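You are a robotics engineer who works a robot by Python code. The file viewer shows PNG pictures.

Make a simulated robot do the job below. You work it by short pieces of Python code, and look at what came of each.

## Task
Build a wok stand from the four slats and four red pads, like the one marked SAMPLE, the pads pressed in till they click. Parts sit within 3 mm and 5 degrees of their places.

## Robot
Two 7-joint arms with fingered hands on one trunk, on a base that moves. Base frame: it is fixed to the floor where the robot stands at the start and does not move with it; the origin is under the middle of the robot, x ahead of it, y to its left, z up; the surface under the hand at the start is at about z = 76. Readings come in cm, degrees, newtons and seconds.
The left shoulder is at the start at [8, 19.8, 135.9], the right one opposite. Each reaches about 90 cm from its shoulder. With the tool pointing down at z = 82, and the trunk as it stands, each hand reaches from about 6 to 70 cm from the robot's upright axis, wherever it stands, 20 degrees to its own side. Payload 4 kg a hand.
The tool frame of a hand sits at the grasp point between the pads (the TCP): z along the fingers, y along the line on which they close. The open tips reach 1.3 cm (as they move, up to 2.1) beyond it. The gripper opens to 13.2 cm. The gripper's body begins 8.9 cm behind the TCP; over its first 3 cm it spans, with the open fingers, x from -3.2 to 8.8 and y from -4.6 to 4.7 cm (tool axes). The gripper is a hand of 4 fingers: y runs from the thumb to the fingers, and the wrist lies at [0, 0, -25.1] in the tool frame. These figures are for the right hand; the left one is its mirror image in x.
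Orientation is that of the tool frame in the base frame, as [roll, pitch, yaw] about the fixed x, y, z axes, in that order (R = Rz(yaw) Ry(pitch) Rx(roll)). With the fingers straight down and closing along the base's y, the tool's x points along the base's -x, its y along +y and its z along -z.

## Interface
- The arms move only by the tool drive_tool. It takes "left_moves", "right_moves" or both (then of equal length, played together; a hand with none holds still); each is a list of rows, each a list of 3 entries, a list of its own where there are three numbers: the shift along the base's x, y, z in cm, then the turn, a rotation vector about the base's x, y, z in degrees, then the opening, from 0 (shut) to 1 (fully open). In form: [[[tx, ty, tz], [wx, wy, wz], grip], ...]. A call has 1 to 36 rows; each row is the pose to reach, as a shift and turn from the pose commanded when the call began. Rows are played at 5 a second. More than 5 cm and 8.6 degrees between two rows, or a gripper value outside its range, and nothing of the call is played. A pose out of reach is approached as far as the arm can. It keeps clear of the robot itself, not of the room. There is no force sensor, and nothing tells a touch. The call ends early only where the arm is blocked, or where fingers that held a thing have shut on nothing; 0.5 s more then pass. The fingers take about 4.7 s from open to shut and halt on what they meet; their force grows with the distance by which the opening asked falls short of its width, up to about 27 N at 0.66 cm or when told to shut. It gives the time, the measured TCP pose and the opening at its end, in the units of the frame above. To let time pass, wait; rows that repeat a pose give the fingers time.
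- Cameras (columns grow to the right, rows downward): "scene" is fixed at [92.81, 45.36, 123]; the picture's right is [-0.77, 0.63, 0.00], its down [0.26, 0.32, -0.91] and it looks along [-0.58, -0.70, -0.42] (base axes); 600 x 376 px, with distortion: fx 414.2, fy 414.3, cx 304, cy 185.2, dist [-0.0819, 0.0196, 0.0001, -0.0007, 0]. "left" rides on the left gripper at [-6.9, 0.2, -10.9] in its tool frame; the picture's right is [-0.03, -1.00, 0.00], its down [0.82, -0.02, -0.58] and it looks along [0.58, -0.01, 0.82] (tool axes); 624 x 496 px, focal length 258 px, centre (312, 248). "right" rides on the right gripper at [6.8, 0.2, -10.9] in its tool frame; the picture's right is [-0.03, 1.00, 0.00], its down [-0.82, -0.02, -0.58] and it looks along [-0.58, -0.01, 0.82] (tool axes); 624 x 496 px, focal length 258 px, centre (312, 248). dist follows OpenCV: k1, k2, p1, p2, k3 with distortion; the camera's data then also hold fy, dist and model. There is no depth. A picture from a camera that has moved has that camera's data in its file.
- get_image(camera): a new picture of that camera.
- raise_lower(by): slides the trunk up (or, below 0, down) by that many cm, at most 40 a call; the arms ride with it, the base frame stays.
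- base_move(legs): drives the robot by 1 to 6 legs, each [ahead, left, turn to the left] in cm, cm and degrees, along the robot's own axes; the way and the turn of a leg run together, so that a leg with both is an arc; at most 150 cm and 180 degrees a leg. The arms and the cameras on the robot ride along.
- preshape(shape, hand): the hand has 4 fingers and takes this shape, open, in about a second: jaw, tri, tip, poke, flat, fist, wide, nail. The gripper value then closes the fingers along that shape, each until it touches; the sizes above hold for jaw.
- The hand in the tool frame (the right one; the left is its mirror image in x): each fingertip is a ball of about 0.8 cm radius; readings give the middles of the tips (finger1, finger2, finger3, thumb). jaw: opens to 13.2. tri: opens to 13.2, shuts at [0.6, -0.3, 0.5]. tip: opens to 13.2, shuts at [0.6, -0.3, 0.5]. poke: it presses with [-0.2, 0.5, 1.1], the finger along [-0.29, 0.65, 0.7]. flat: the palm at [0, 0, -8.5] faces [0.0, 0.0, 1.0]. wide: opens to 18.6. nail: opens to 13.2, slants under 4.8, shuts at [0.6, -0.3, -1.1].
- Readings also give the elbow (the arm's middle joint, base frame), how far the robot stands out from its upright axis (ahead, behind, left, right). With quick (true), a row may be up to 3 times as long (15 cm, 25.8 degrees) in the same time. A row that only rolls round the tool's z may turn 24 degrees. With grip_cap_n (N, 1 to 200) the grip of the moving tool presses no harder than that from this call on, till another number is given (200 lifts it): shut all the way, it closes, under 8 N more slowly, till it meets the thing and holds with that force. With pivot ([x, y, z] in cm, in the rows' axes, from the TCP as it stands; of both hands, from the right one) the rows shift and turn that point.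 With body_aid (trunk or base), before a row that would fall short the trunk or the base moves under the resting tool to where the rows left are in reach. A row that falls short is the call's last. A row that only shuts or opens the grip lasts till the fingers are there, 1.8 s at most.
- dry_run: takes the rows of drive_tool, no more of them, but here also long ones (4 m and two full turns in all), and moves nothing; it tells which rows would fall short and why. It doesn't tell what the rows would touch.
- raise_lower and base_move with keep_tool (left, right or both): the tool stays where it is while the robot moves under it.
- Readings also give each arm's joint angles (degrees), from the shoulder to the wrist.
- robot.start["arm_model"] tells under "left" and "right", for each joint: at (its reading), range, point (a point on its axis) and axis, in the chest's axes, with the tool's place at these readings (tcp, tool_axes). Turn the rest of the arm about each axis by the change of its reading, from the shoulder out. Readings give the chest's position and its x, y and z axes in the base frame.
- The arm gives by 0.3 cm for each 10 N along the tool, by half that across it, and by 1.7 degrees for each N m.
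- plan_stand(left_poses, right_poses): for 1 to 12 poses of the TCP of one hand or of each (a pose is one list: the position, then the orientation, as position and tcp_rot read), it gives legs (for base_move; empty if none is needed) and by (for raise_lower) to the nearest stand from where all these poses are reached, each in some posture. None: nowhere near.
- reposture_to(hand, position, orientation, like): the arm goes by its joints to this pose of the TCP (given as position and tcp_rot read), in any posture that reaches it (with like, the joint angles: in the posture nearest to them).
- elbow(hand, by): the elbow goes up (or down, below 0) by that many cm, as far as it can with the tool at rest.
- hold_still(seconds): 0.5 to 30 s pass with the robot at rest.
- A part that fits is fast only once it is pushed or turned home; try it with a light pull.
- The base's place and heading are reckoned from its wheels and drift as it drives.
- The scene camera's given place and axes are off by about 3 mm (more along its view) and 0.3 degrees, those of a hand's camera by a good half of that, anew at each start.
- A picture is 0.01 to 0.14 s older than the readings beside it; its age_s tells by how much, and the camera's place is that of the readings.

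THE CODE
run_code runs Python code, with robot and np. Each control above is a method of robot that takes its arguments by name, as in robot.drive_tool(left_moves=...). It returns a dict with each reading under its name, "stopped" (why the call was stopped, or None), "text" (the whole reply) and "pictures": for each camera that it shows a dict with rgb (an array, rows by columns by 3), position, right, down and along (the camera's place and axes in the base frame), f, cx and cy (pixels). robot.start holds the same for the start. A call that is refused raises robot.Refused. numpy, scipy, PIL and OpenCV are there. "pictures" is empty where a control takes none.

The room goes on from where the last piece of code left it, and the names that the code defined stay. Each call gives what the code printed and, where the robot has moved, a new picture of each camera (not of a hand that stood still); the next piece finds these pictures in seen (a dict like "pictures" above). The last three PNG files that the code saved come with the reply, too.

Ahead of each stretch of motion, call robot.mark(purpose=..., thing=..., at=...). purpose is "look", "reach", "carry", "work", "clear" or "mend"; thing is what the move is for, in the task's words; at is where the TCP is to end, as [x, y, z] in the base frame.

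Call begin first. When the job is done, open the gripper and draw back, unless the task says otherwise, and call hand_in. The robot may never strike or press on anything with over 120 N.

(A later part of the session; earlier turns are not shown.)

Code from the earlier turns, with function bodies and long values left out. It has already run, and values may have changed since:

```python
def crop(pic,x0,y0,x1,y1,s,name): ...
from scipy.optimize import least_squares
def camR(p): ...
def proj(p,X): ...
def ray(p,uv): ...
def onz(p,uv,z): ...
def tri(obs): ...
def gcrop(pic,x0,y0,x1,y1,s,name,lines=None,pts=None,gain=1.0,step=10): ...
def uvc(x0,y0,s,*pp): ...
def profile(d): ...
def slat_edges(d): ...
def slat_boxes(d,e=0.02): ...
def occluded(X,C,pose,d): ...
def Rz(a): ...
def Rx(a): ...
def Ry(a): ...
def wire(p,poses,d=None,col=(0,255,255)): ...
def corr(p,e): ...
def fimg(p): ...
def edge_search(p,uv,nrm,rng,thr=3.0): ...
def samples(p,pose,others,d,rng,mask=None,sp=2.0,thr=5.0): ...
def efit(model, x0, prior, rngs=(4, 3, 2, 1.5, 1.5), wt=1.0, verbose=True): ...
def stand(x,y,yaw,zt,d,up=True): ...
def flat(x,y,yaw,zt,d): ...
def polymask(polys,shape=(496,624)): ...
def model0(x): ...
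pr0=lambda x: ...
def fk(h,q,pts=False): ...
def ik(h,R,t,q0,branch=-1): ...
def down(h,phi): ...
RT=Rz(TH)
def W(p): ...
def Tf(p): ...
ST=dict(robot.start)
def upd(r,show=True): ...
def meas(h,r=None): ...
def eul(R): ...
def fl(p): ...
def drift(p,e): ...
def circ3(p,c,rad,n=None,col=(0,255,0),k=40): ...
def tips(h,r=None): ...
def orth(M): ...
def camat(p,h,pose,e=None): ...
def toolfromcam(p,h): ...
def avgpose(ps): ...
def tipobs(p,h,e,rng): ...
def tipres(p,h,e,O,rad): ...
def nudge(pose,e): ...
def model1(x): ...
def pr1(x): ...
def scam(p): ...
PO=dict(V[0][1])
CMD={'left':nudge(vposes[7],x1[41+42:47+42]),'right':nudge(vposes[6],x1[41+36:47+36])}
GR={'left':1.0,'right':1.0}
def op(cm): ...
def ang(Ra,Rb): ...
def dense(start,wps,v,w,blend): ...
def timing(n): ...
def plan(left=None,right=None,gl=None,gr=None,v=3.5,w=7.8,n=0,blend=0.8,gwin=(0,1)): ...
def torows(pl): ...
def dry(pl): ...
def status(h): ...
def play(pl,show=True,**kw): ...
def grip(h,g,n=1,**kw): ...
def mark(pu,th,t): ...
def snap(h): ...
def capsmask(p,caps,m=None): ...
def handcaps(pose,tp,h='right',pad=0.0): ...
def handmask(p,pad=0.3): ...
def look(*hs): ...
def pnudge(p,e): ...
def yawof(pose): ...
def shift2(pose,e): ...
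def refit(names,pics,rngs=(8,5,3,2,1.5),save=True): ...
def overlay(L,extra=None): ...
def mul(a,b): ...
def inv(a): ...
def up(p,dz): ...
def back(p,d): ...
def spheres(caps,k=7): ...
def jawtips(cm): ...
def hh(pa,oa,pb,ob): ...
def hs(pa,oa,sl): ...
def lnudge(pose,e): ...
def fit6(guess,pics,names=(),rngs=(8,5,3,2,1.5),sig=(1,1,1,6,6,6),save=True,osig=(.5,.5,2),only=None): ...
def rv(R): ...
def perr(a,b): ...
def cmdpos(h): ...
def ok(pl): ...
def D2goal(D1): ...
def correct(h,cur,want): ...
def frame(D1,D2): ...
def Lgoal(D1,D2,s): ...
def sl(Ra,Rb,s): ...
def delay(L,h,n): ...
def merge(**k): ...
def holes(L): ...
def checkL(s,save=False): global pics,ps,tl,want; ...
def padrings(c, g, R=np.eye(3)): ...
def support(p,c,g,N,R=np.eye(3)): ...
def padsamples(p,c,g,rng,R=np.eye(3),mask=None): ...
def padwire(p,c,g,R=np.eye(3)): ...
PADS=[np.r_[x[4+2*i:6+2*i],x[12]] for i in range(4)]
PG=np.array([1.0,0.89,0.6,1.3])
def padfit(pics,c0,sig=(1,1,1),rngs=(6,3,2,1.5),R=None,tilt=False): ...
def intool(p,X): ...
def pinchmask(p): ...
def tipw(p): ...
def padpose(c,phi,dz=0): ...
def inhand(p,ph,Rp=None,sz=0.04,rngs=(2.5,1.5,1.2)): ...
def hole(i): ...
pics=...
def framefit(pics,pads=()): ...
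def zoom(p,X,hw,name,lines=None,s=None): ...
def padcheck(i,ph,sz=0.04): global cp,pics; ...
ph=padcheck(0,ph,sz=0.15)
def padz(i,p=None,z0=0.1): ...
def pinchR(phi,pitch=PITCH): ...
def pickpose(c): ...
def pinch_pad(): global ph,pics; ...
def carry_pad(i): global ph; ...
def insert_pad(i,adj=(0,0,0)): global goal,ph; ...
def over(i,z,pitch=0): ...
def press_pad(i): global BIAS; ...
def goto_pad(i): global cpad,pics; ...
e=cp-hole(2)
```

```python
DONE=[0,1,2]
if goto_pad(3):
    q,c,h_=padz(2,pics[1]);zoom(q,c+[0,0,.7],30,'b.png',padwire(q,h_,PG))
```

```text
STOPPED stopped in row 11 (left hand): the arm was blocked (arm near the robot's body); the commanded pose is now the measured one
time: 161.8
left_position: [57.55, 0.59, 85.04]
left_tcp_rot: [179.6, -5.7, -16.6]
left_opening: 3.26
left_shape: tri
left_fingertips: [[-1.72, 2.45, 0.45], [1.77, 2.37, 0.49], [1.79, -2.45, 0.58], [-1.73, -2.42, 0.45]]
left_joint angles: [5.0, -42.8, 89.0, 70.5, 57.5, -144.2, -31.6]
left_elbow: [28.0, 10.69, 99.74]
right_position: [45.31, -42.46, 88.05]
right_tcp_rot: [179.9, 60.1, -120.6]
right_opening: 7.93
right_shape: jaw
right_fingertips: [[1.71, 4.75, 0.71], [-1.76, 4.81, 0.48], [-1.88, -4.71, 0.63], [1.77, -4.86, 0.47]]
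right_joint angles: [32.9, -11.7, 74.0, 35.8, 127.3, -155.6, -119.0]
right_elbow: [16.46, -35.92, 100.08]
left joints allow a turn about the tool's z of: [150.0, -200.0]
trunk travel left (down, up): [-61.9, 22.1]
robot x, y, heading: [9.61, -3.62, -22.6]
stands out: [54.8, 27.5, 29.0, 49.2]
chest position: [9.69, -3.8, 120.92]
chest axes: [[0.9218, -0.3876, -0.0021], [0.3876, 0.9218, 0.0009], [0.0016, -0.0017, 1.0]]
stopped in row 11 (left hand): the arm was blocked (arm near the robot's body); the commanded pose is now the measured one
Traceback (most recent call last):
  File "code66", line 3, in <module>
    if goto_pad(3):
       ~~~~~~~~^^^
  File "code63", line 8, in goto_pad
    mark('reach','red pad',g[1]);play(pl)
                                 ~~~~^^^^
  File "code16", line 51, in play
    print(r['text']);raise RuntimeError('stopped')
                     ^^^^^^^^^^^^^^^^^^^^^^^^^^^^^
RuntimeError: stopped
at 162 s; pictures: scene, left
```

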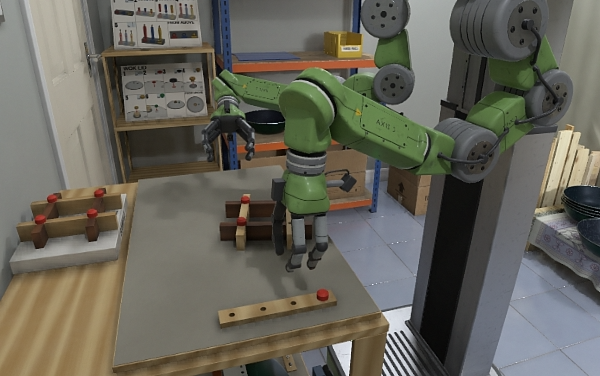

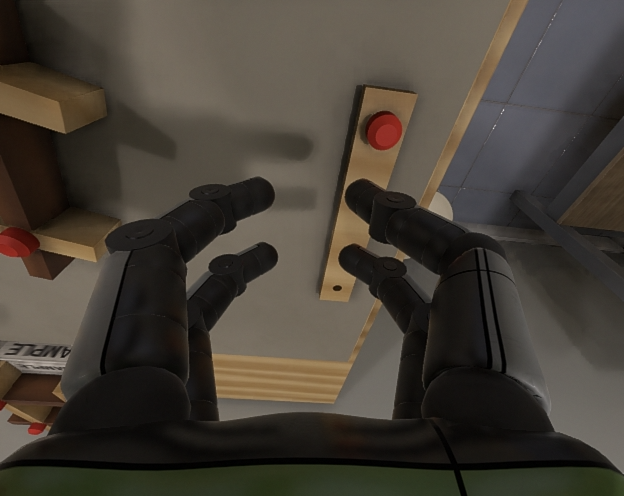

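```python
p=look('left');GR['left']=op(3.3)
CMD['left']=(p['tool'][0],p['tool'][1]);CMD['left']=(CMD['left'][0],cmdpos('left'));print(perr(p['tool'],CMD['left']))
q,c,h_=padz(2);zoom(q,c+[0,0,.7],30,'b.png',padwire(q,h_,PG))
chR=np.array(ST['chest axes']).T;chp=np.array(ST['chest position'])
def ikfix(h,pose,j3,dz,q0):
    R=chR.T@pose[0];t=chR.T@(pose[1]-chp-[0,0,dz])
    def f(q):
        Rq,tq=fk(h,q);return np.r_[tq-t,rv(Rq@R.T)*.5,q[2]-j3]
    s=least_squares(f,q0,max_nfev=60);return s.x,np.linalg.norm(s.fun),fk(h,s.x,True)[2]
c=PADS[3]+[0,-0.08,0.05];g=pickpose(c);q0=np.array(ST['left_joint angles'])
for n,pose in(('now',CMD['left']),('hover',up(g,3)),('pick',g)):
    for dz in(0,10):
        for j3 in(89,70,55,40):
            q_,e,PP=ikfix('left',pose,j3,dz,q0);print(n,dz,q_.round(0),round(e,2),'j3 at',PP[2],'elbow z',round(PP[3][2]+chp[2]+dz,1))
```

```text
[ 0.   -0.12 -0.11  0.    0.    0.  ]
frame shift [0.12 0.03 0.  ] cam [[-0.   -0.   -0.17 -0.04 -0.01  0.  ]]
pad n [30] med 0.11 d [ 0.   -0.   -0.07  0.   -0.  ] sd [0.03 0.03 0.04 0.01 0.01]
pad 2 gap [ 0.   -0.    0.03]
now 0 [   5.  -42.   89.   70.   58. -144.  -31.] 0.0 j3 at [ -3.44  18.87 -12.41] elbow z 99.6
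now 0 [   5.  -30.   70.   85.   78. -167.  -11.] 0.0 j3 at [ -0.59  19.11 -14.51] elbow z 95.8
now 0 [   5.  -23.   55.   96.   90. -180.    1.] 1.49 j3 at [  1.18  19.26 -15.41] elbow z 93.1
now 0 [   5.  -17.   40.  107.   90. -180.    1.] 3.07 j3 at [  2.95  19.42 -16.06] elbow z 90.9
now 10 [   5.  -47.   89.   56.   37. -113.  -52.] 0.0 j3 at [ -4.46  18.78 -11.39] elbow z 109.4
now 10 [   5.  -37.   70.   73.   44. -124.  -45.] 0.0 j3 at [ -2.32  18.96 -13.34] elbow z 105.4
now 10 [   5.  -29.   55.   85.   49. -133.  -40.] 0.0 j3 at [ -0.29  19.14 -14.68] elbow z 102.7
now 10 [   5.  -21.   40.   96.   55. -140.  -34.] 0.0 j3 at [  1.94  19.33 -15.71] elbow z 100.6
hover 0 [  13.  -49.   89.   72.   51. -134.  -52.] 0.0 j3 at [ -4.45  17.05 -11.11] elbow z 99.4
hover 0 [  13.  -36.   70.   87.   64. -150.  -39.] 0.0 j3 at [ -1.82  17.65 -13.57] elbow z 95.4
hover 0 [  13.  -26.   55.   97.   80. -168.  -23.] 0.0 j3 at [  0.55  18.18 -15.04] elbow z 92.9
hover 0 [  13.  -19.   40.  108.   92. -180.  -11.] 1.21 j3 at [  2.46  18.62 -15.86] elbow z 90.7
hover 10 [  13.  -52.   89.   57.   35. -105.  -69.] 0.0 j3 at [ -5.01  16.93 -10.42] elbow z 109.3
hover 10 [  13.  -42.   70.   73.   40. -116.  -63.] 0.0 j3 at [ -3.06  17.37 -12.54] elbow z 105.3
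hover 10 [  13.  -33.   55.   85.   45. -124.  -59.] 0.0 j3 at [ -1.18  17.79 -14.02] elbow z 102.6
hover 10 [  13.  -25.   40.   96.   49. -131.  -54.] 0.0 j3 at [  0.93  18.27 -15.22] elbow z 100.4
pick 0 [  13.  -50.   89.   68.   45. -125.  -58.] 0.0 j3 at [ -4.79  16.97 -10.7 ] elbow z 99.3
pick 0 [  13.  -39.   70.   83.   54. -138.  -49.] 0.0 j3 at [ -2.38  17.52 -13.12] elbow z 95.3
pick 0 [  13.  -29.   55.   94.   62. -149.  -40.] 0.0 j3 at [ -0.17  18.02 -14.65] elbow z 92.7
pick 0 [  13.  -20.   40.  104.   74. -161.  -29.] 0.0 j3 at [  2.22  18.56 -15.77] elbow z 90.6
pick 10 [ 13. -51.  89.  50.  31. -98. -72.] 0.0 j3 at [ -4.87  16.96 -10.61] elbow z 109.3
pick 10 [  13.  -42.   70.   68.   36. -108.  -67.] 0.0 j3 at [ -3.11  17.36 -12.49] elbow z 105.3
pick 10 [  13.  -34.   55.   80.   40. -115.  -64.] 0.0 j3 at [ -1.35  17.75 -13.9 ] elbow z 102.6
pick 10 [  13.  -26.   40.   91.   43. -121.  -60.] 0.0 j3 at [  0.65  18.21 -15.09] elbow z 100.4
at 162 s; pictures: scene, b.png
```

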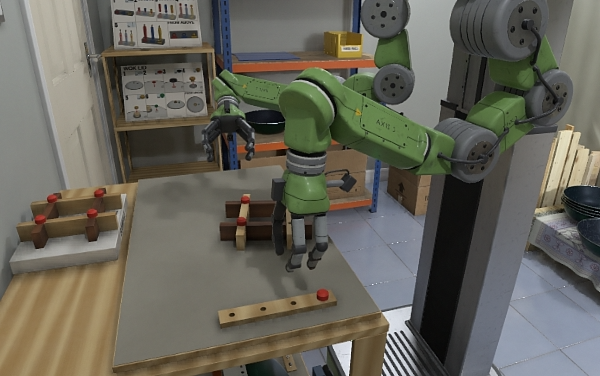

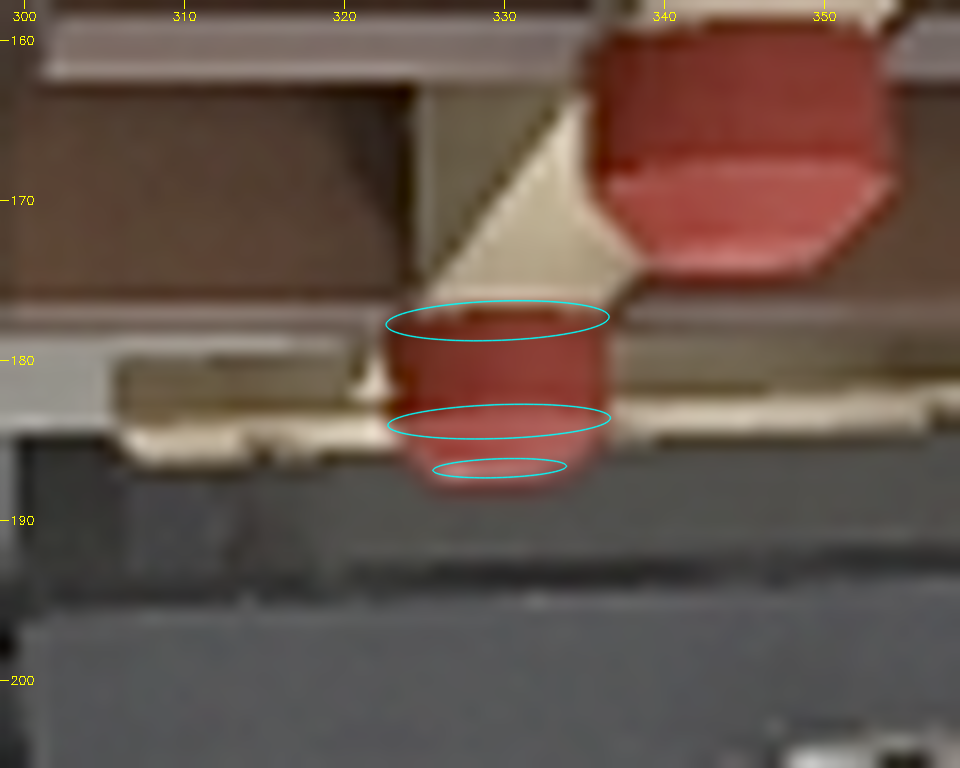

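```python
mark('mend','red pad',CMD['left'][1])
r=upd(robot.base_move(legs=[[-7,0,0]],keep_tool='both'))
for h in('left','right'):
    p=look(h);CMD[h]=p['tool'];CMD[h]=(CMD[h][0],cmdpos(h));print(h,perr(p['tool'],CMD[h]))
p=look('left');c=padfit([p],PADS[3]+[0,-0.08,0.05],sig=(1,1,.06),rngs=(8,5,3,1.5));print(c)
g=pickpose(c)
pl=plan(left=[up(g,4.0),up(g,1.6)],v=2.0,blend=0.5)
if not r['stopped'] and ok(pl):
    mark('reach','red pad',g[1]);play(pl)
    pics=look('scene','right','left')
    cpad=padfit([pics[2]],c,sig=(1,1,.06));print(cpad,perr(pics[2]['tool'],CMD['left']))
    zoom(pics[2],cpad,70,'c.png',padwire(pics[2],cpad,PG))
```

```text
time: 164.4
left_position: [57.71, 0.51, 85.02]
left_tcp_rot: [179.5, -5.7, -16.6]
left_opening: 3.26
left_shape: tri
left_fingertips: [[-1.72, 2.45, 0.45], [1.77, 2.37, 0.49], [1.79, -2.45, 0.58], [-1.73, -2.42, 0.45]]
left_joint angles: [4.2, -22.8, 83.4, 54.8, 55.2, -141.2, -33.0]
left_elbow: [27.5, 11.03, 100.47]
right_position: [45.34, -42.44, 88.01]
right_tcp_rot: [179.9, 60.1, -120.6]
right_opening: 7.93
right_shape: jaw
right_fingertips: [[1.71, 4.75, 0.71], [-1.76, 4.81, 0.48], [-1.88, -4.71, 0.63], [1.77, -4.86, 0.47]]
right_joint angles: [28.5, 8.1, 56.8, 32.2, 118.5, -145.1, -126.5]
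right_elbow: [14.87, -37.09, 100.42]
trunk travel left (down, up): [-61.9, 22.1]
robot x, y, heading: [3.43, -1.07, -22.8]
stands out: [61.7, 27.5, 29.0, 49.0]
chest position: [3.44, -1.12, 120.97]
chest axes: [[0.9219, -0.3874, -0.0022], [0.3874, 0.9219, 0.0005], [0.0018, -0.0013, 1.0]]
left [ 0.03 -0.05  0.03  0.    0.    0.  ]
right [0.09 0.18 0.1  0.   0.   0.  ]
pad n [80] med 0.13 d [ 0.07 -0.08 -0.03 -0.   -0.  ] sd [0.02 0.01 0.05 0.01 0.01]
[55.96  5.59 78.26]
left t 165.9 pos [57.62  4.95 81.36] err [ 0.03  0.02 -0.07] rot err [-0.   0.  -0.2] open 3.26 
   tips [[-1.72, 2.45, 0.45], [1.77, 2.37, 0.49], [1.79, -2.45, 0.58], [-1.73, -2.42, 0.45]] q [10.5, -26.0, 75.6, 63.6, 51.7, -135.0, -49.1]
pad n [87] med 0.13 d [ 0.05  0.01 -0.06  0.   -0.  ] sd [0.02 0.01 0.05 0.01 0.01]
[56.02  5.6  78.2 ] [ 0.08  0.   -0.1  -0.03  0.07 -0.18]
at 166 s; pictures: scene, left, c.png
```

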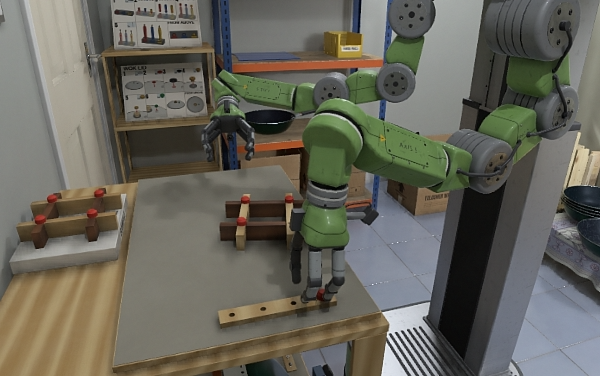

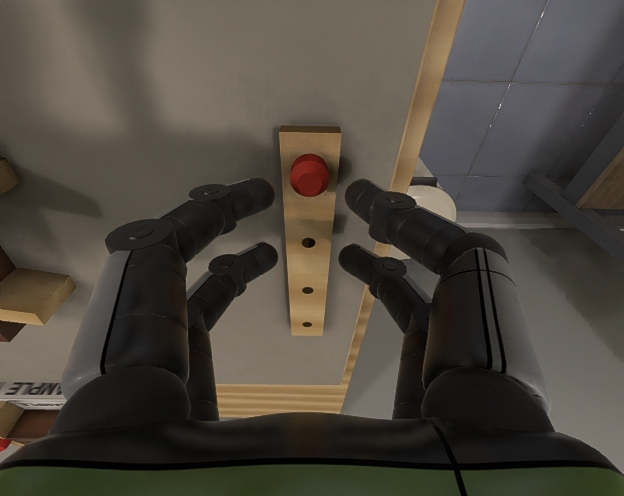

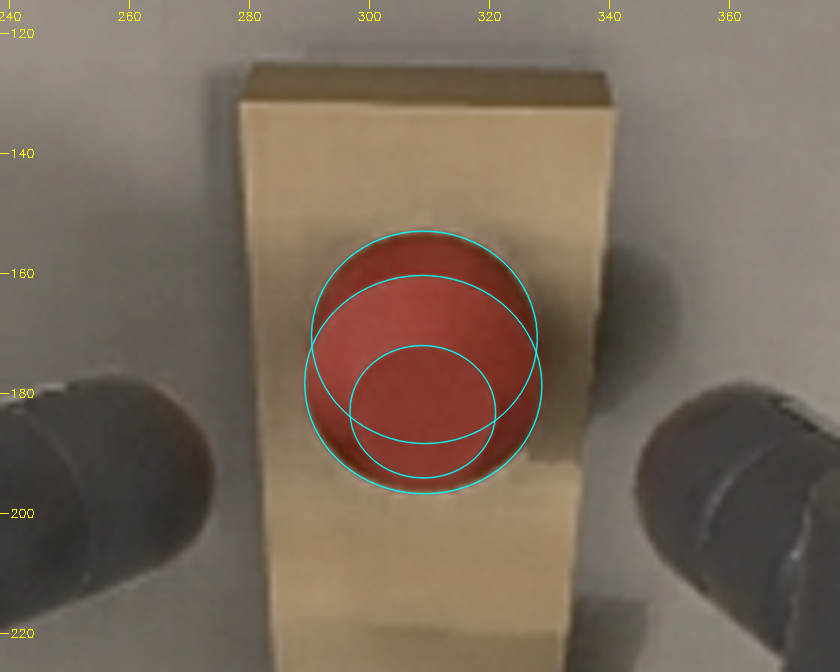

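```python
pinch_pad()
if np.abs(ph-[-1.98,0,1.36]).max()<0.15 and ST['left_opening']>1.3:
    carry_pad(3)
```

```text
pad n [94] med 0.12 d [ 0.01 -0.01  0.05  0.   -0.  ] sd [0.03 0.01 0.05 0.01 0.01]
off [ 0.04 -0.04  0.  ]
left t 168.6 pos [57.51  4.93 79.91] err [-0.09 -0.02  0.09] rot err [-0.09  0.04 -0.11] open 1.56 
   tips [[-1.76, 1.75, 0.49], [1.78, 0.7, 0.19], [1.8, -0.71, 0.23], [-1.81, -1.6, 0.51]] q [10.4, -25.6, 72.8, 64.3, 49.6, -132.0, -51.0]
pad n [63] med 0.07 d [-0.03 -0.   -0.02  0.   -0.  ] sd [0.02 0.02 0.04 0.01 0.01]
[-1.95  0.    1.36]
left t 172.1 pos [ 49.38 -13.63  84.28] err [ 0.04 -0.   -0.01] rot err [ 0.05 -0.3   0.  ] open 1.55 
   tips [[-1.76, 1.75, 0.49], [1.76, 1.16, 0.47], [1.82, -1.18, 0.41], [-1.81, -1.6, 0.51]] q [-22.6, -22.4, 84.2, 51.3, 47.4, -139.4, 15.4]
pad n [65] med 0.19 d [-0.06  0.01 -0.02  0.    0.  ] sd [0.02 0.01 0.03 0.01 0.01]
frame shift [ 0.08 -0.    0.02] cam [[-0.04  0.03 -0.    0.02  0.02 -0.01]
 [ 0.   -0.07 -0.21  0.02  0.06  0.05]
 [-0.05  0.09 -0.1   0.03  0.02 -0.03]]
in hand [-2.01 -0.02  1.37] pad-hole [-0.15  0.    1.76] tool err [ 0.01  0.07 -0.11  0.05 -0.26 -0.02]
at 172 s; pictures: scene, left, a.png, b.png, c.png
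```

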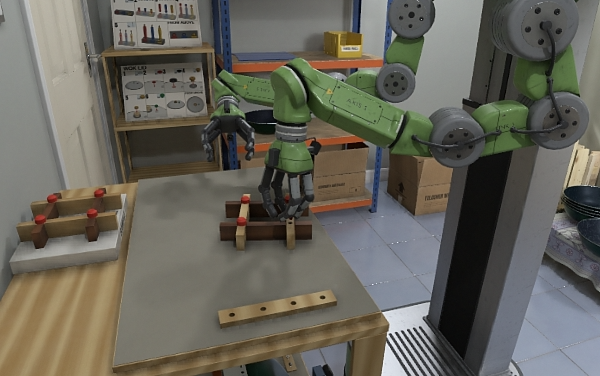

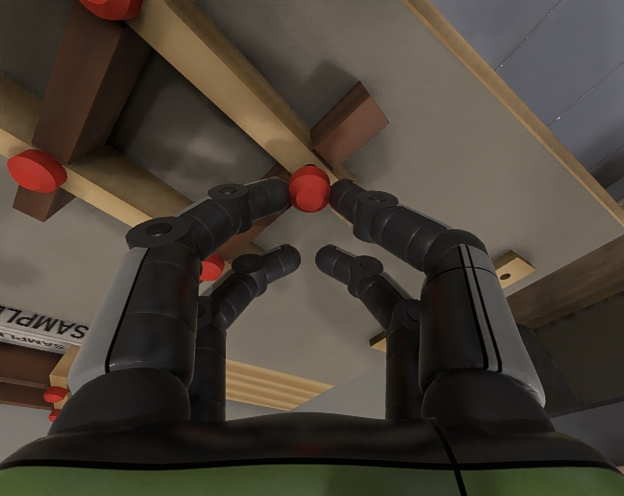

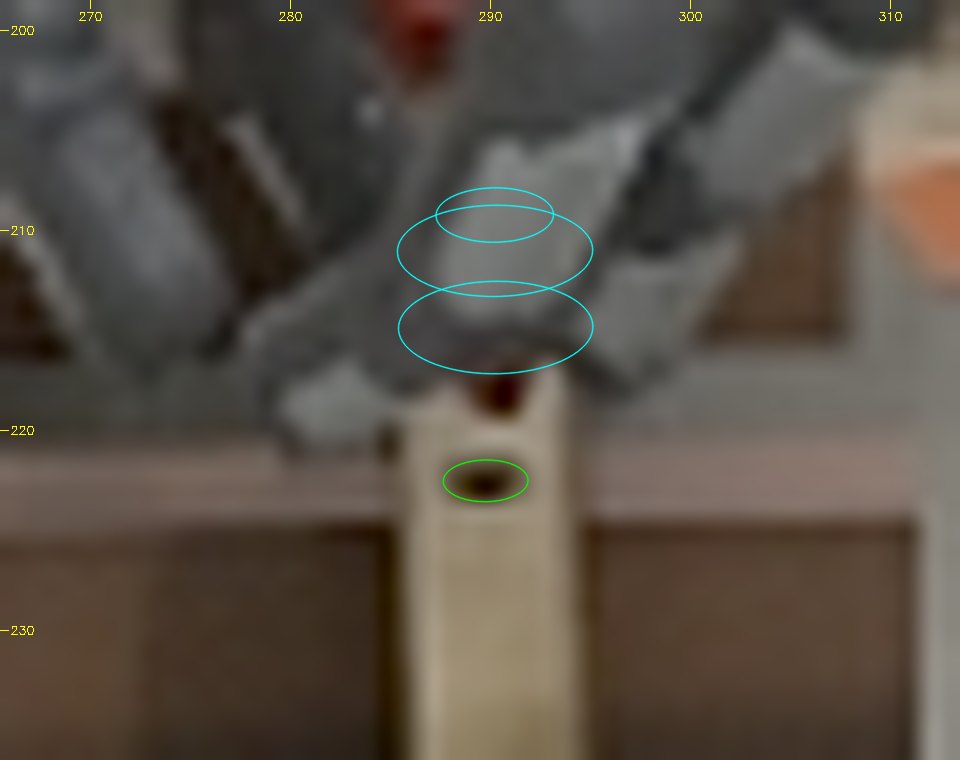

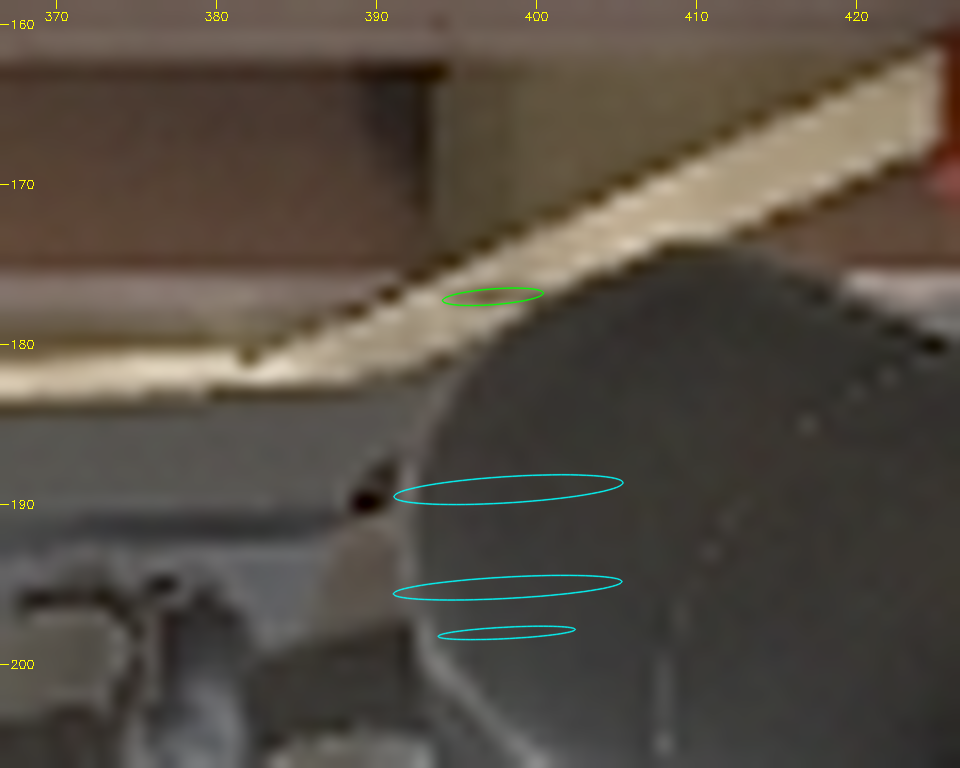

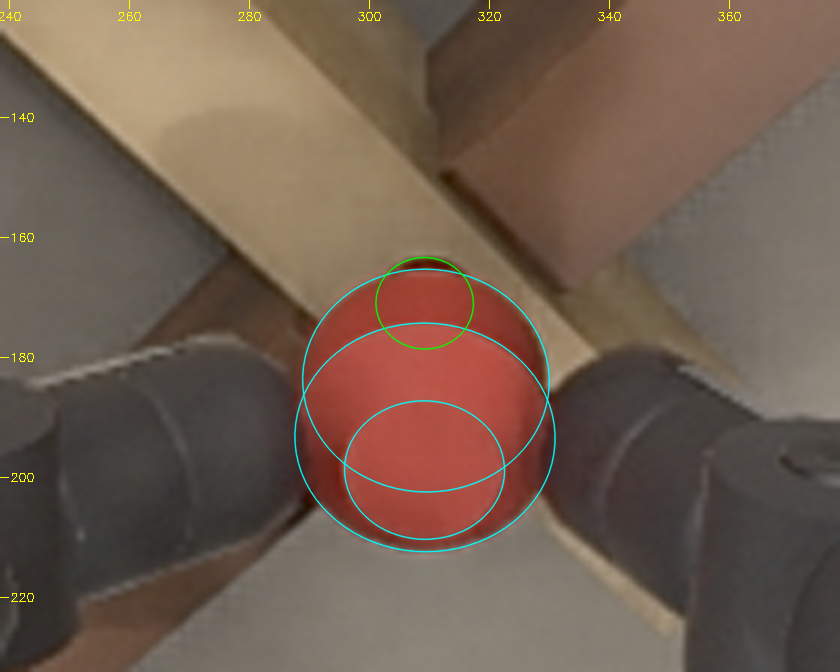

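```python
goal=(CMD['left'][0],CMD['left'][1]+hole(3)-cp+np.array([-0.01,0,0]))
mark('work','red pad',goal[1])
play({'left':[up(goal,z)+(GR['left'],) for z in(1.5,1.15,0.85,0.55,0.3)],'right':[CMD['right']+(op(a),) for a in(8.6,9.2,9.8,10.4,11.0)]})
ph=padcheck(3,ph,sz=0.1)
e=cp-hole(3)
if np.abs(e[:2]).max()<0.12 and e[2]<0.45 and abs(ph[2]-1.35)<0.15:
    press_pad(3)
```

```text
left t 173.6 pos [ 49.5  -13.63  82.94] err [ 0.02 -0.    0.11] rot err [ 0.05 -0.3   0.  ] open 1.53 
   tips [[-1.8, 1.71, 0.62], [1.79, 1.34, 0.52], [1.84, -1.49, 0.38], [-1.79, -1.67, 0.67]] q [-22.4, -22.1, 81.6, 52.2, 45.5, -136.8, 13.5]
right t 173.6 pos [ 45.33 -42.47  88.  ] err [0.07 0.12 0.03] rot err [-0.01 -0.05 -0.06] open 10.83 
   tips [[1.74, 6.25, 0.57], [-1.77, 6.26, 0.62], [-1.78, -6.31, 0.56], [1.76, -6.33, 0.48]] q [28.5, 8.1, 56.8, 32.2, 118.5, -145.2, -126.4]
pad n [60] med 0.18 d [ 0.   -0.01 -0.07  0.    0.  ] sd [0.03 0.01 0.06 0.01 0.01]
frame shift [ 0.   -0.03 -0.04] cam [[-0.06  0.02 -0.    0.02  0.03 -0.  ]
 [ 0.   -0.09 -0.2   0.02  0.04  0.03]
 [-0.05  0.12 -0.16  0.05  0.04 -0.02]]
in hand [-2.01 -0.    1.44] pad-hole [0.04 0.04 0.28] tool err [ 0.06  0.08 -0.07  0.09 -0.24 -0.06]
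frame shift [0.03 0.12 0.03] cam [[-0.   -0.   -0.18 -0.    0.02  0.  ]]
pad n [29] med 0.13 d [-0.    0.   -0.01 -0.   -0.  ] sd [0.02 0.03 0.05 0.01 0.01]
pad 3 gap [-0.    0.    0.09]
left t 178.2 pos [ 49.52 -13.87  83.58] err [ 0.05 -0.19  1.03] rot err [-0.31  0.05  0.  ] open 0.0 
   tips [[-1.84, 0.54, 0.43], [1.8, 0.64, 0.45], [1.74, -0.44, 0.43], [-1.73, -0.77, 0.45]] q [-18.7, -17.3, 84.7, 42.3, 55.4, -141.4, 15.2]
frame shift [ 0.09  0.02 -0.06] cam [[-0.   -0.   -0.12 -0.05  0.03  0.  ]]
pad n [25] med 0.13 d [ 0.   -0.   -0.08  0.    0.  ] sd [0.03 0.03 0.05 0.01 0.01]
pad 3 gap [ 0.   -0.    0.02]
at 178 s; pictures: scene, right, left, c.png, a.png, b.png
```

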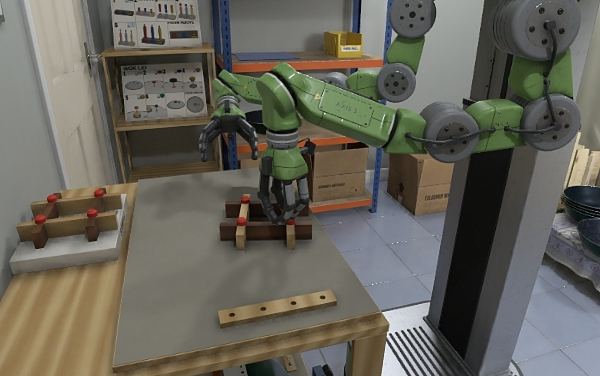

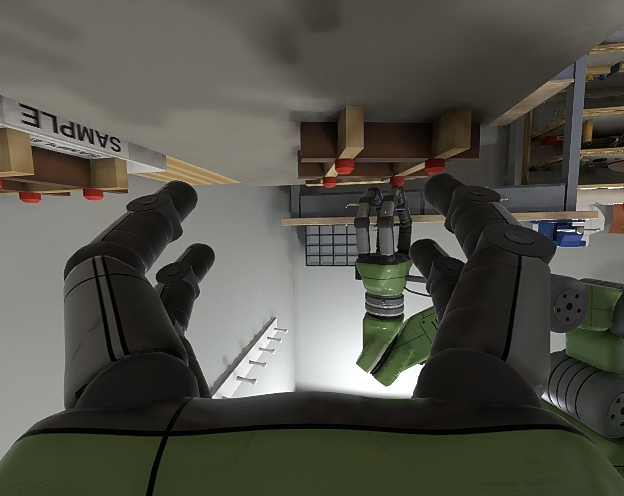

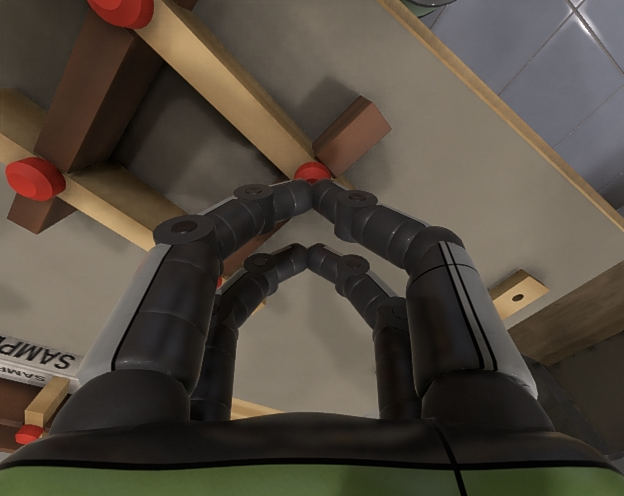

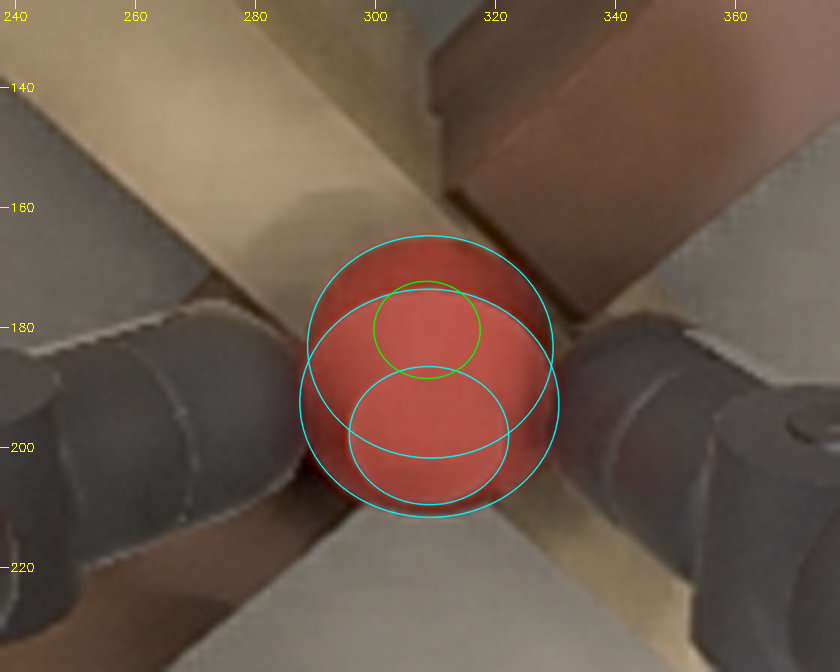

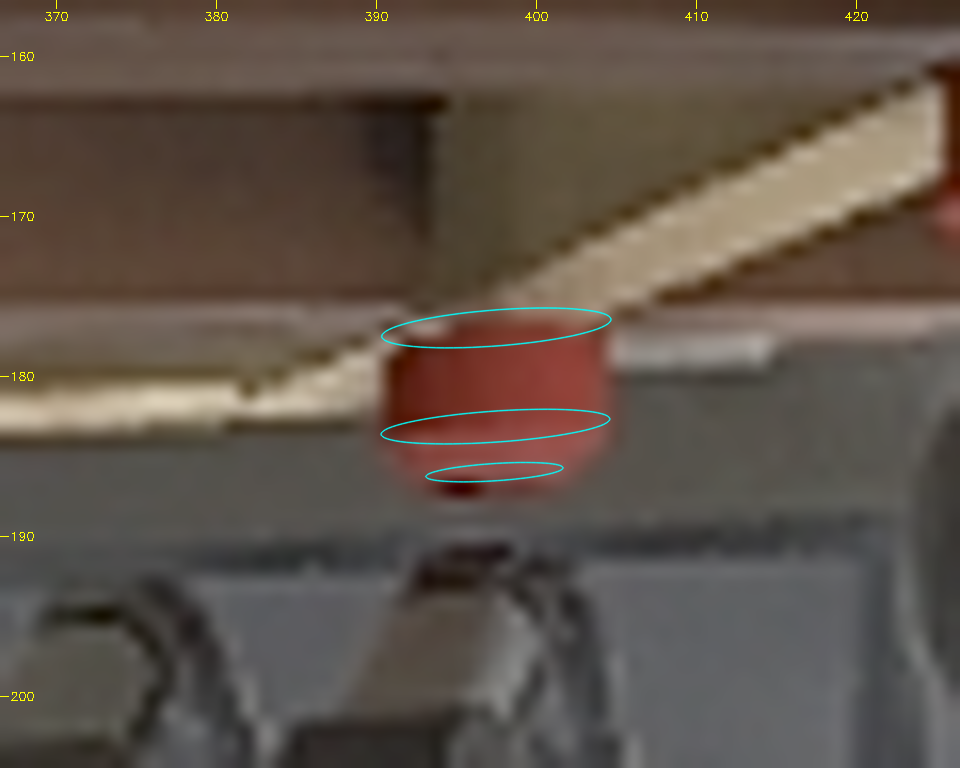

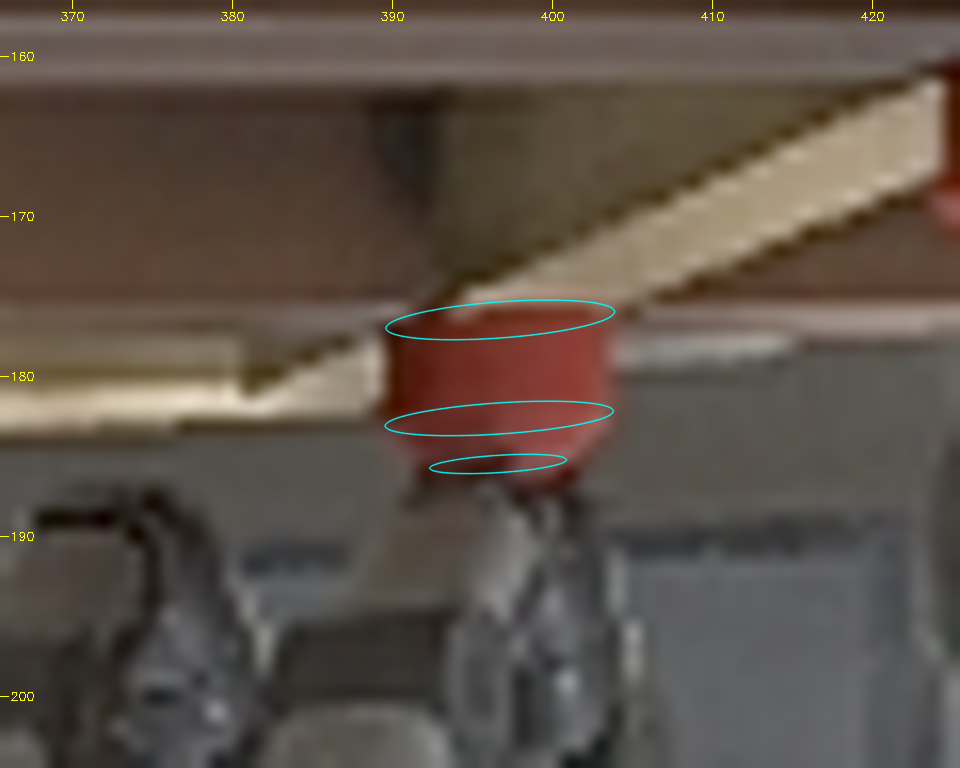

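```python
DONE=[0,1,2,3]
tg=(CMD['left'][0],np.r_[CMD['left'][1][:2]+[-1.0,-3.0],89.5])
pl=plan(left=[up(CMD['left'],3.5),tg],gl=op(5.0),gwin=(.25,1),n=10,blend=0.3)
if ok(pl):
    mark('clear','wok stand',tg[1]);play(pl)
pics=look('scene','right','left')
f,pq=framefit(pics,[hole(k) for k in DONE]);PO.update(f)
for k in('D2','L1','L2'):
    w=D2goal(PO['D1']) if k=='D2' else Lgoal(PO['D1'],D2goal(PO['D1']),-5 if k=='L1' else 5)
    print(k,perr(PO[k],w))
for p in pq: p['pmask']=handmask(p,0.1)
for i in range(4):
    c=padfit(pq,hole(i)+[0,0,.05],sig=(1,1,1),rngs=(2.5,1.5),tilt=True);print('pad',i,c-hole(i))
    padz(i,pics[1])
overlay([(p,list(PO.values())) for p in pq],extra=lambda p:sum([padwire(p,hole(i),PG) for i in range(4)],[]))
gcrop(np.ascontiguousarray(pq[1]['rgb'][::-1,::-1]),624-490,496-200,624-290,496-95,7,'o1.png',gain=1.6,step=500)
```

```text
left t 180.7 pos [ 48.53 -16.7   89.52] err [ 0.06 -0.02  0.02] rot err [ 0.08  0.11 -0.1 ] open 4.83 
   tips [[-1.82, 3.21, 0.52], [1.72, 3.36, 0.52], [1.77, -3.17, 0.63], [-1.79, -3.27, 0.53]] q [-22.8, -11.6, 92.0, 34.4, 64.4, -153.1, 28.6]
frame shift [-0.02 -0.    0.1 ] cam [[-0.05  0.02  0.01  0.02  0.02  0.  ]
 [ 0.01 -0.02 -0.21 -0.01 -0.01  0.03]
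 [-0.05  0.05 -0.07  0.01 -0.04 -0.03]]
D2 [ 0.01  0.04  0.    0.    0.   -0.42]
L1 [-0.02  0.05  0.    0.    0.    0.07]
L2 [-0.    0.02  0.    0.    0.   -0.18]
pad n [19, 41, 67] med 0.11 d [ 0.    0.01 -0.02  0.03 -0.01] sd [0.02 0.02 0.02 1.88 1.84]
pad 0 [0.   0.01 0.03]
frame shift [0.01 0.03 0.01] cam [[-0.   -0.   -0.19 -0.04 -0.02  0.  ]]
pad n [41] med 0.1 d [-0.    0.   -0.06  0.    0.  ] sd [0.02 0.03 0.02 0.01 0.01]
pad 0 gap [-0.    0.    0.04]
pad n [16, 35, 80] med 0.13 d [ 0.    0.   -0.03 -0.27  0.94] sd [0.02 0.02 0.02 1.55 1.28]
pad 1 [0.   0.   0.02]
frame shift [0.01 0.03 0.01] cam [[-0.   -0.   -0.19 -0.04 -0.02  0.  ]]
pad n [40] med 0.14 d [-0.   -0.   -0.07  0.    0.  ] sd [0.02 0.03 0.03 0.01 0.01]
pad 1 gap [-0.   -0.    0.03]
pad n [20, 30, 29] med 0.16 d [ 0.01  0.   -0.02 -0.1  -0.26] sd [0.04 0.03 0.03 2.54 3.08]
pad 2 [0.01 0.   0.03]
frame shift [0.01 0.03 0.01] cam [[-0.   -0.   -0.19 -0.04 -0.02  0.  ]]
pad n [30] med 0.14 d [ 0.   -0.   -0.06 -0.   -0.  ] sd [0.03 0.03 0.04 0.01 0.01]
pad 2 gap [ 0.   -0.    0.04]
pad n [19, 29, 56] med 0.14 d [ 0.03  0.02 -0.02  0.89 -1.01] sd [0.03 0.03 0.03 2.34 2.72]
pad 3 [0.03 0.02 0.03]
frame shift [0.01 0.03 0.01] cam [[-0.   -0.   -0.19 -0.04 -0.02  0.  ]]
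pad n [29] med 0.11 d [ 0.   -0.   -0.08  0.    0.  ] sd [0.03 0.03 0.04 0.01 0.01]
pad 3 gap [ 0.   -0.    0.02]
at 181 s; pictures: scene, left, o0.png, o2.png, o1.png
```

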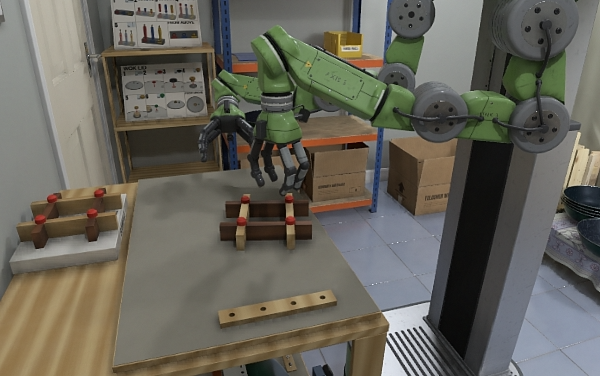

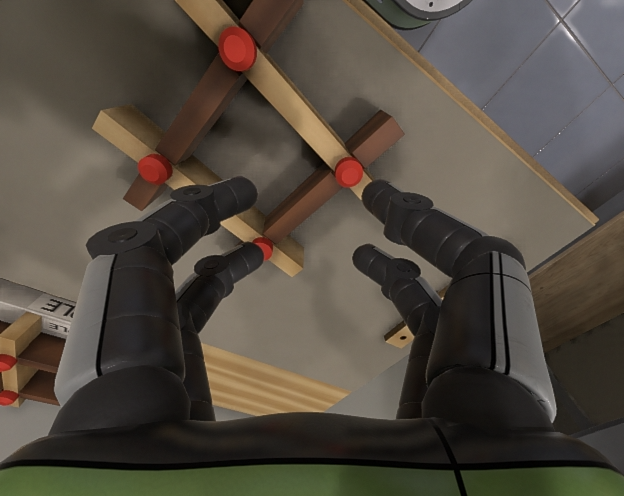

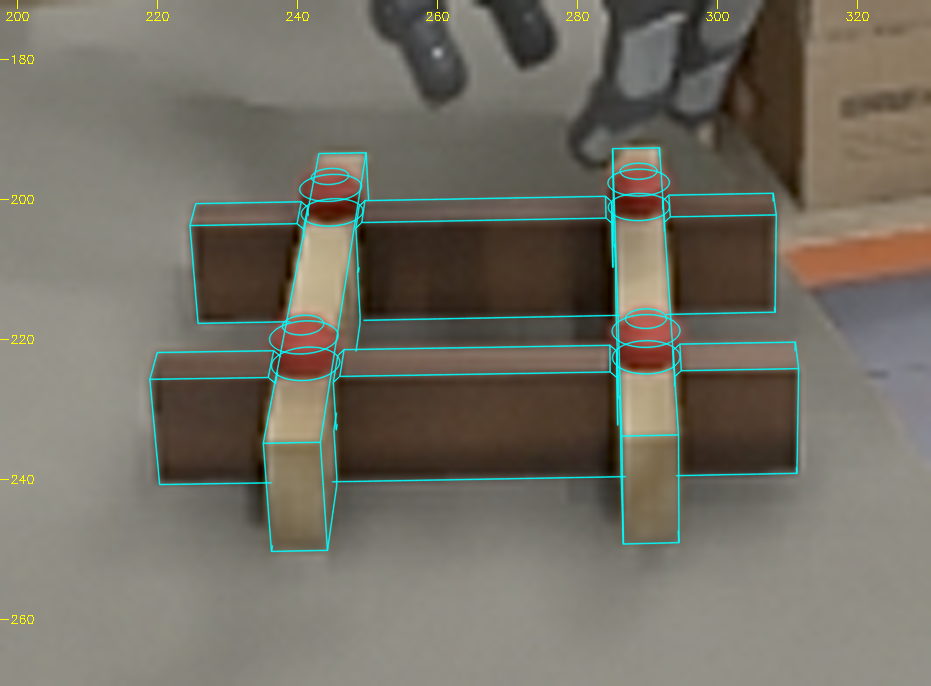

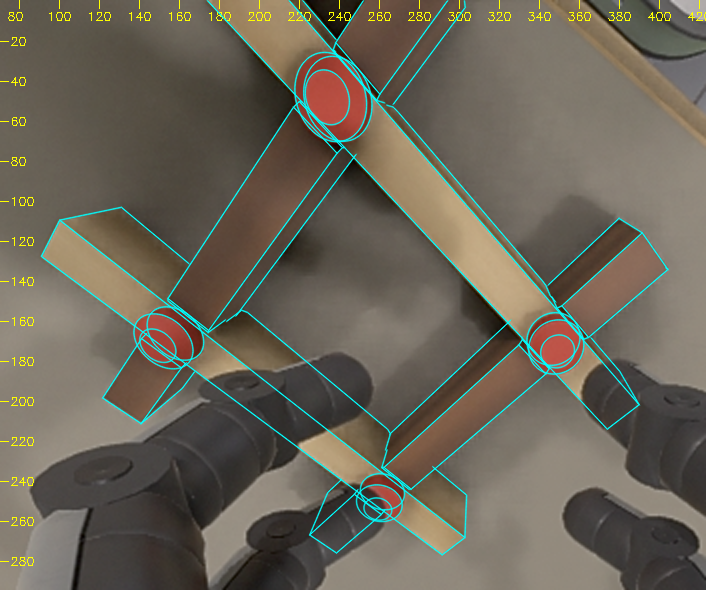

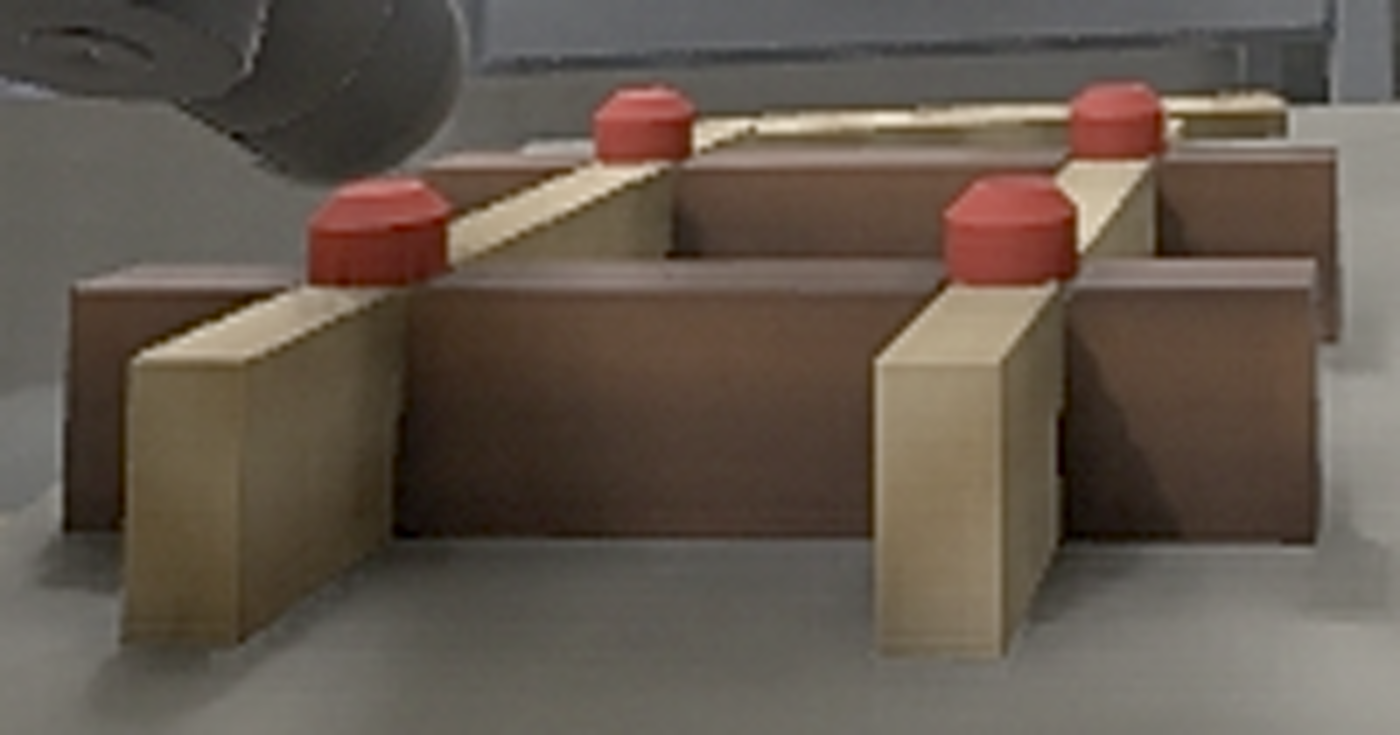

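```python
tg=(CMD['left'][0],W([47,20,94]))
pl=plan(left=[tg],right=[(CMD['right'][0],CMD['right'][1]+RT@np.array([0,-3,5.]))],gl=1.0,gr=1.0,n=14)
if ok(pl):
    mark('clear','wok stand',tg[1]);play(pl)
p=look('scene');f,(q,)=framefit([p],[hole(k) for k in DONE])
gcrop(q,0,160,400,376,3,'a.png',gain=1.2,step=100)
```

```text
left t 183.9 pos [60.23 -3.48 93.92] err [-0.08 -0.14 -0.08] rot err [-0.02  0.1  -0.1 ] open 13.1 
   tips [[-1.76, 7.35, 0.48], [1.77, 7.35, 0.44], [1.82, -7.35, 0.59], [-1.84, -7.34, 0.48]] q [0.3, 0.0, 91.9, 25.7, 72.5, -161.9, 13.5]
right t 183.9 pos [ 44.23 -45.23  93.1 ] err [0.12 0.13 0.13] rot err [-0.01 -0.05 -0.06] open 13.08 
   tips [[1.79, 7.36, 0.45], [-1.84, 7.39, 0.43], [-1.77, -7.39, 0.49], [1.81, -7.43, 0.49]] q [31.5, 11.8, 64.5, 23.5, 127.2, -154.6, -117.6]
frame shift [-0.05  0.01  0.05] cam [[-0.    0.01  0.    0.   -0.    0.  ]]
at 184 s; pictures: scene, right, left, a.png
```

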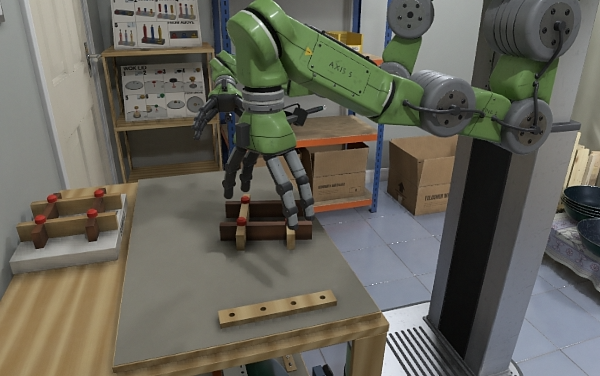

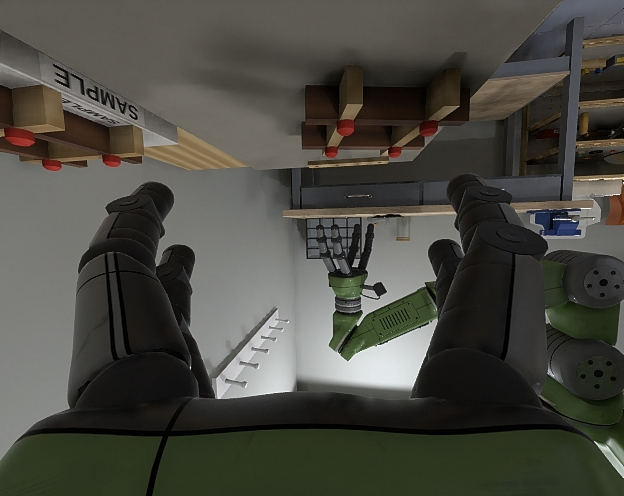

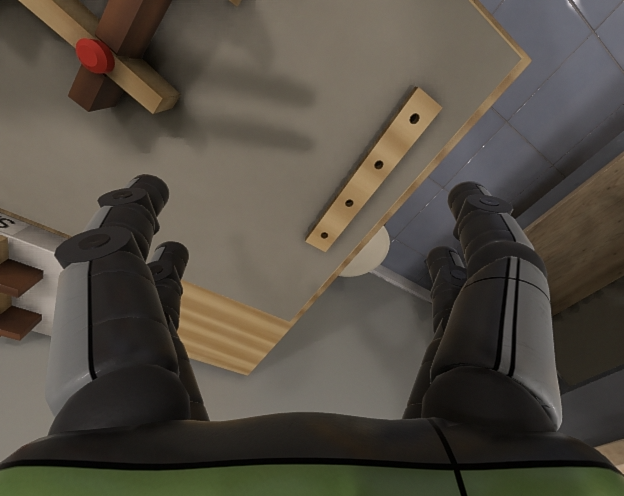

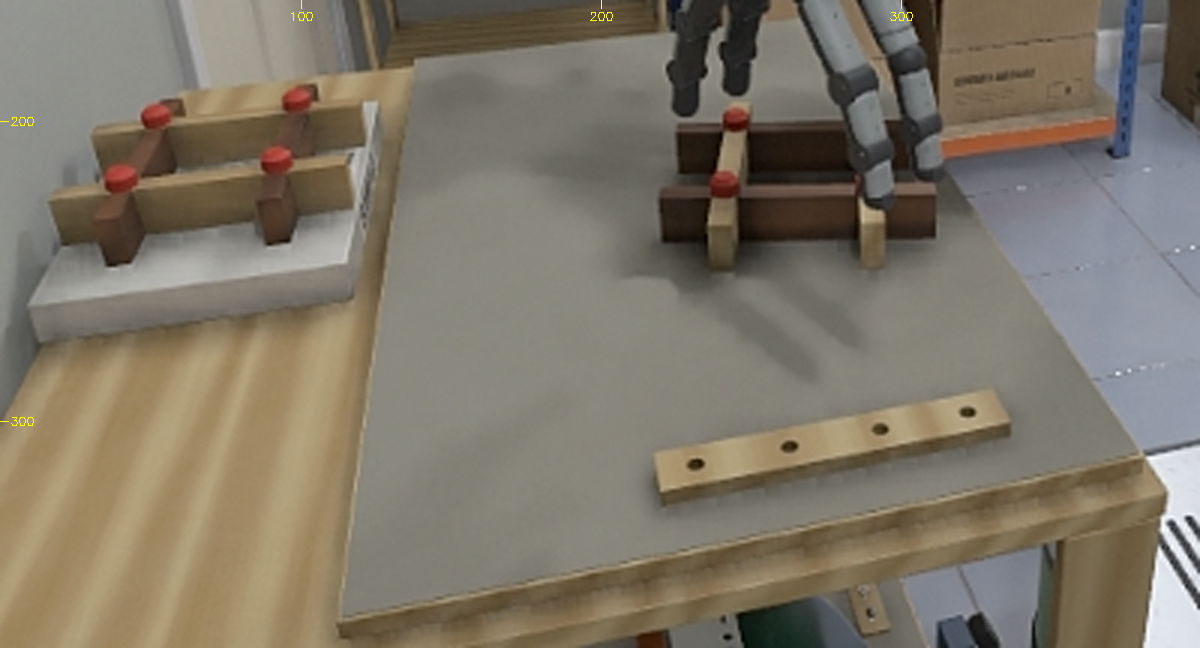

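Request:
hand_in()

```text
Handed in.
```

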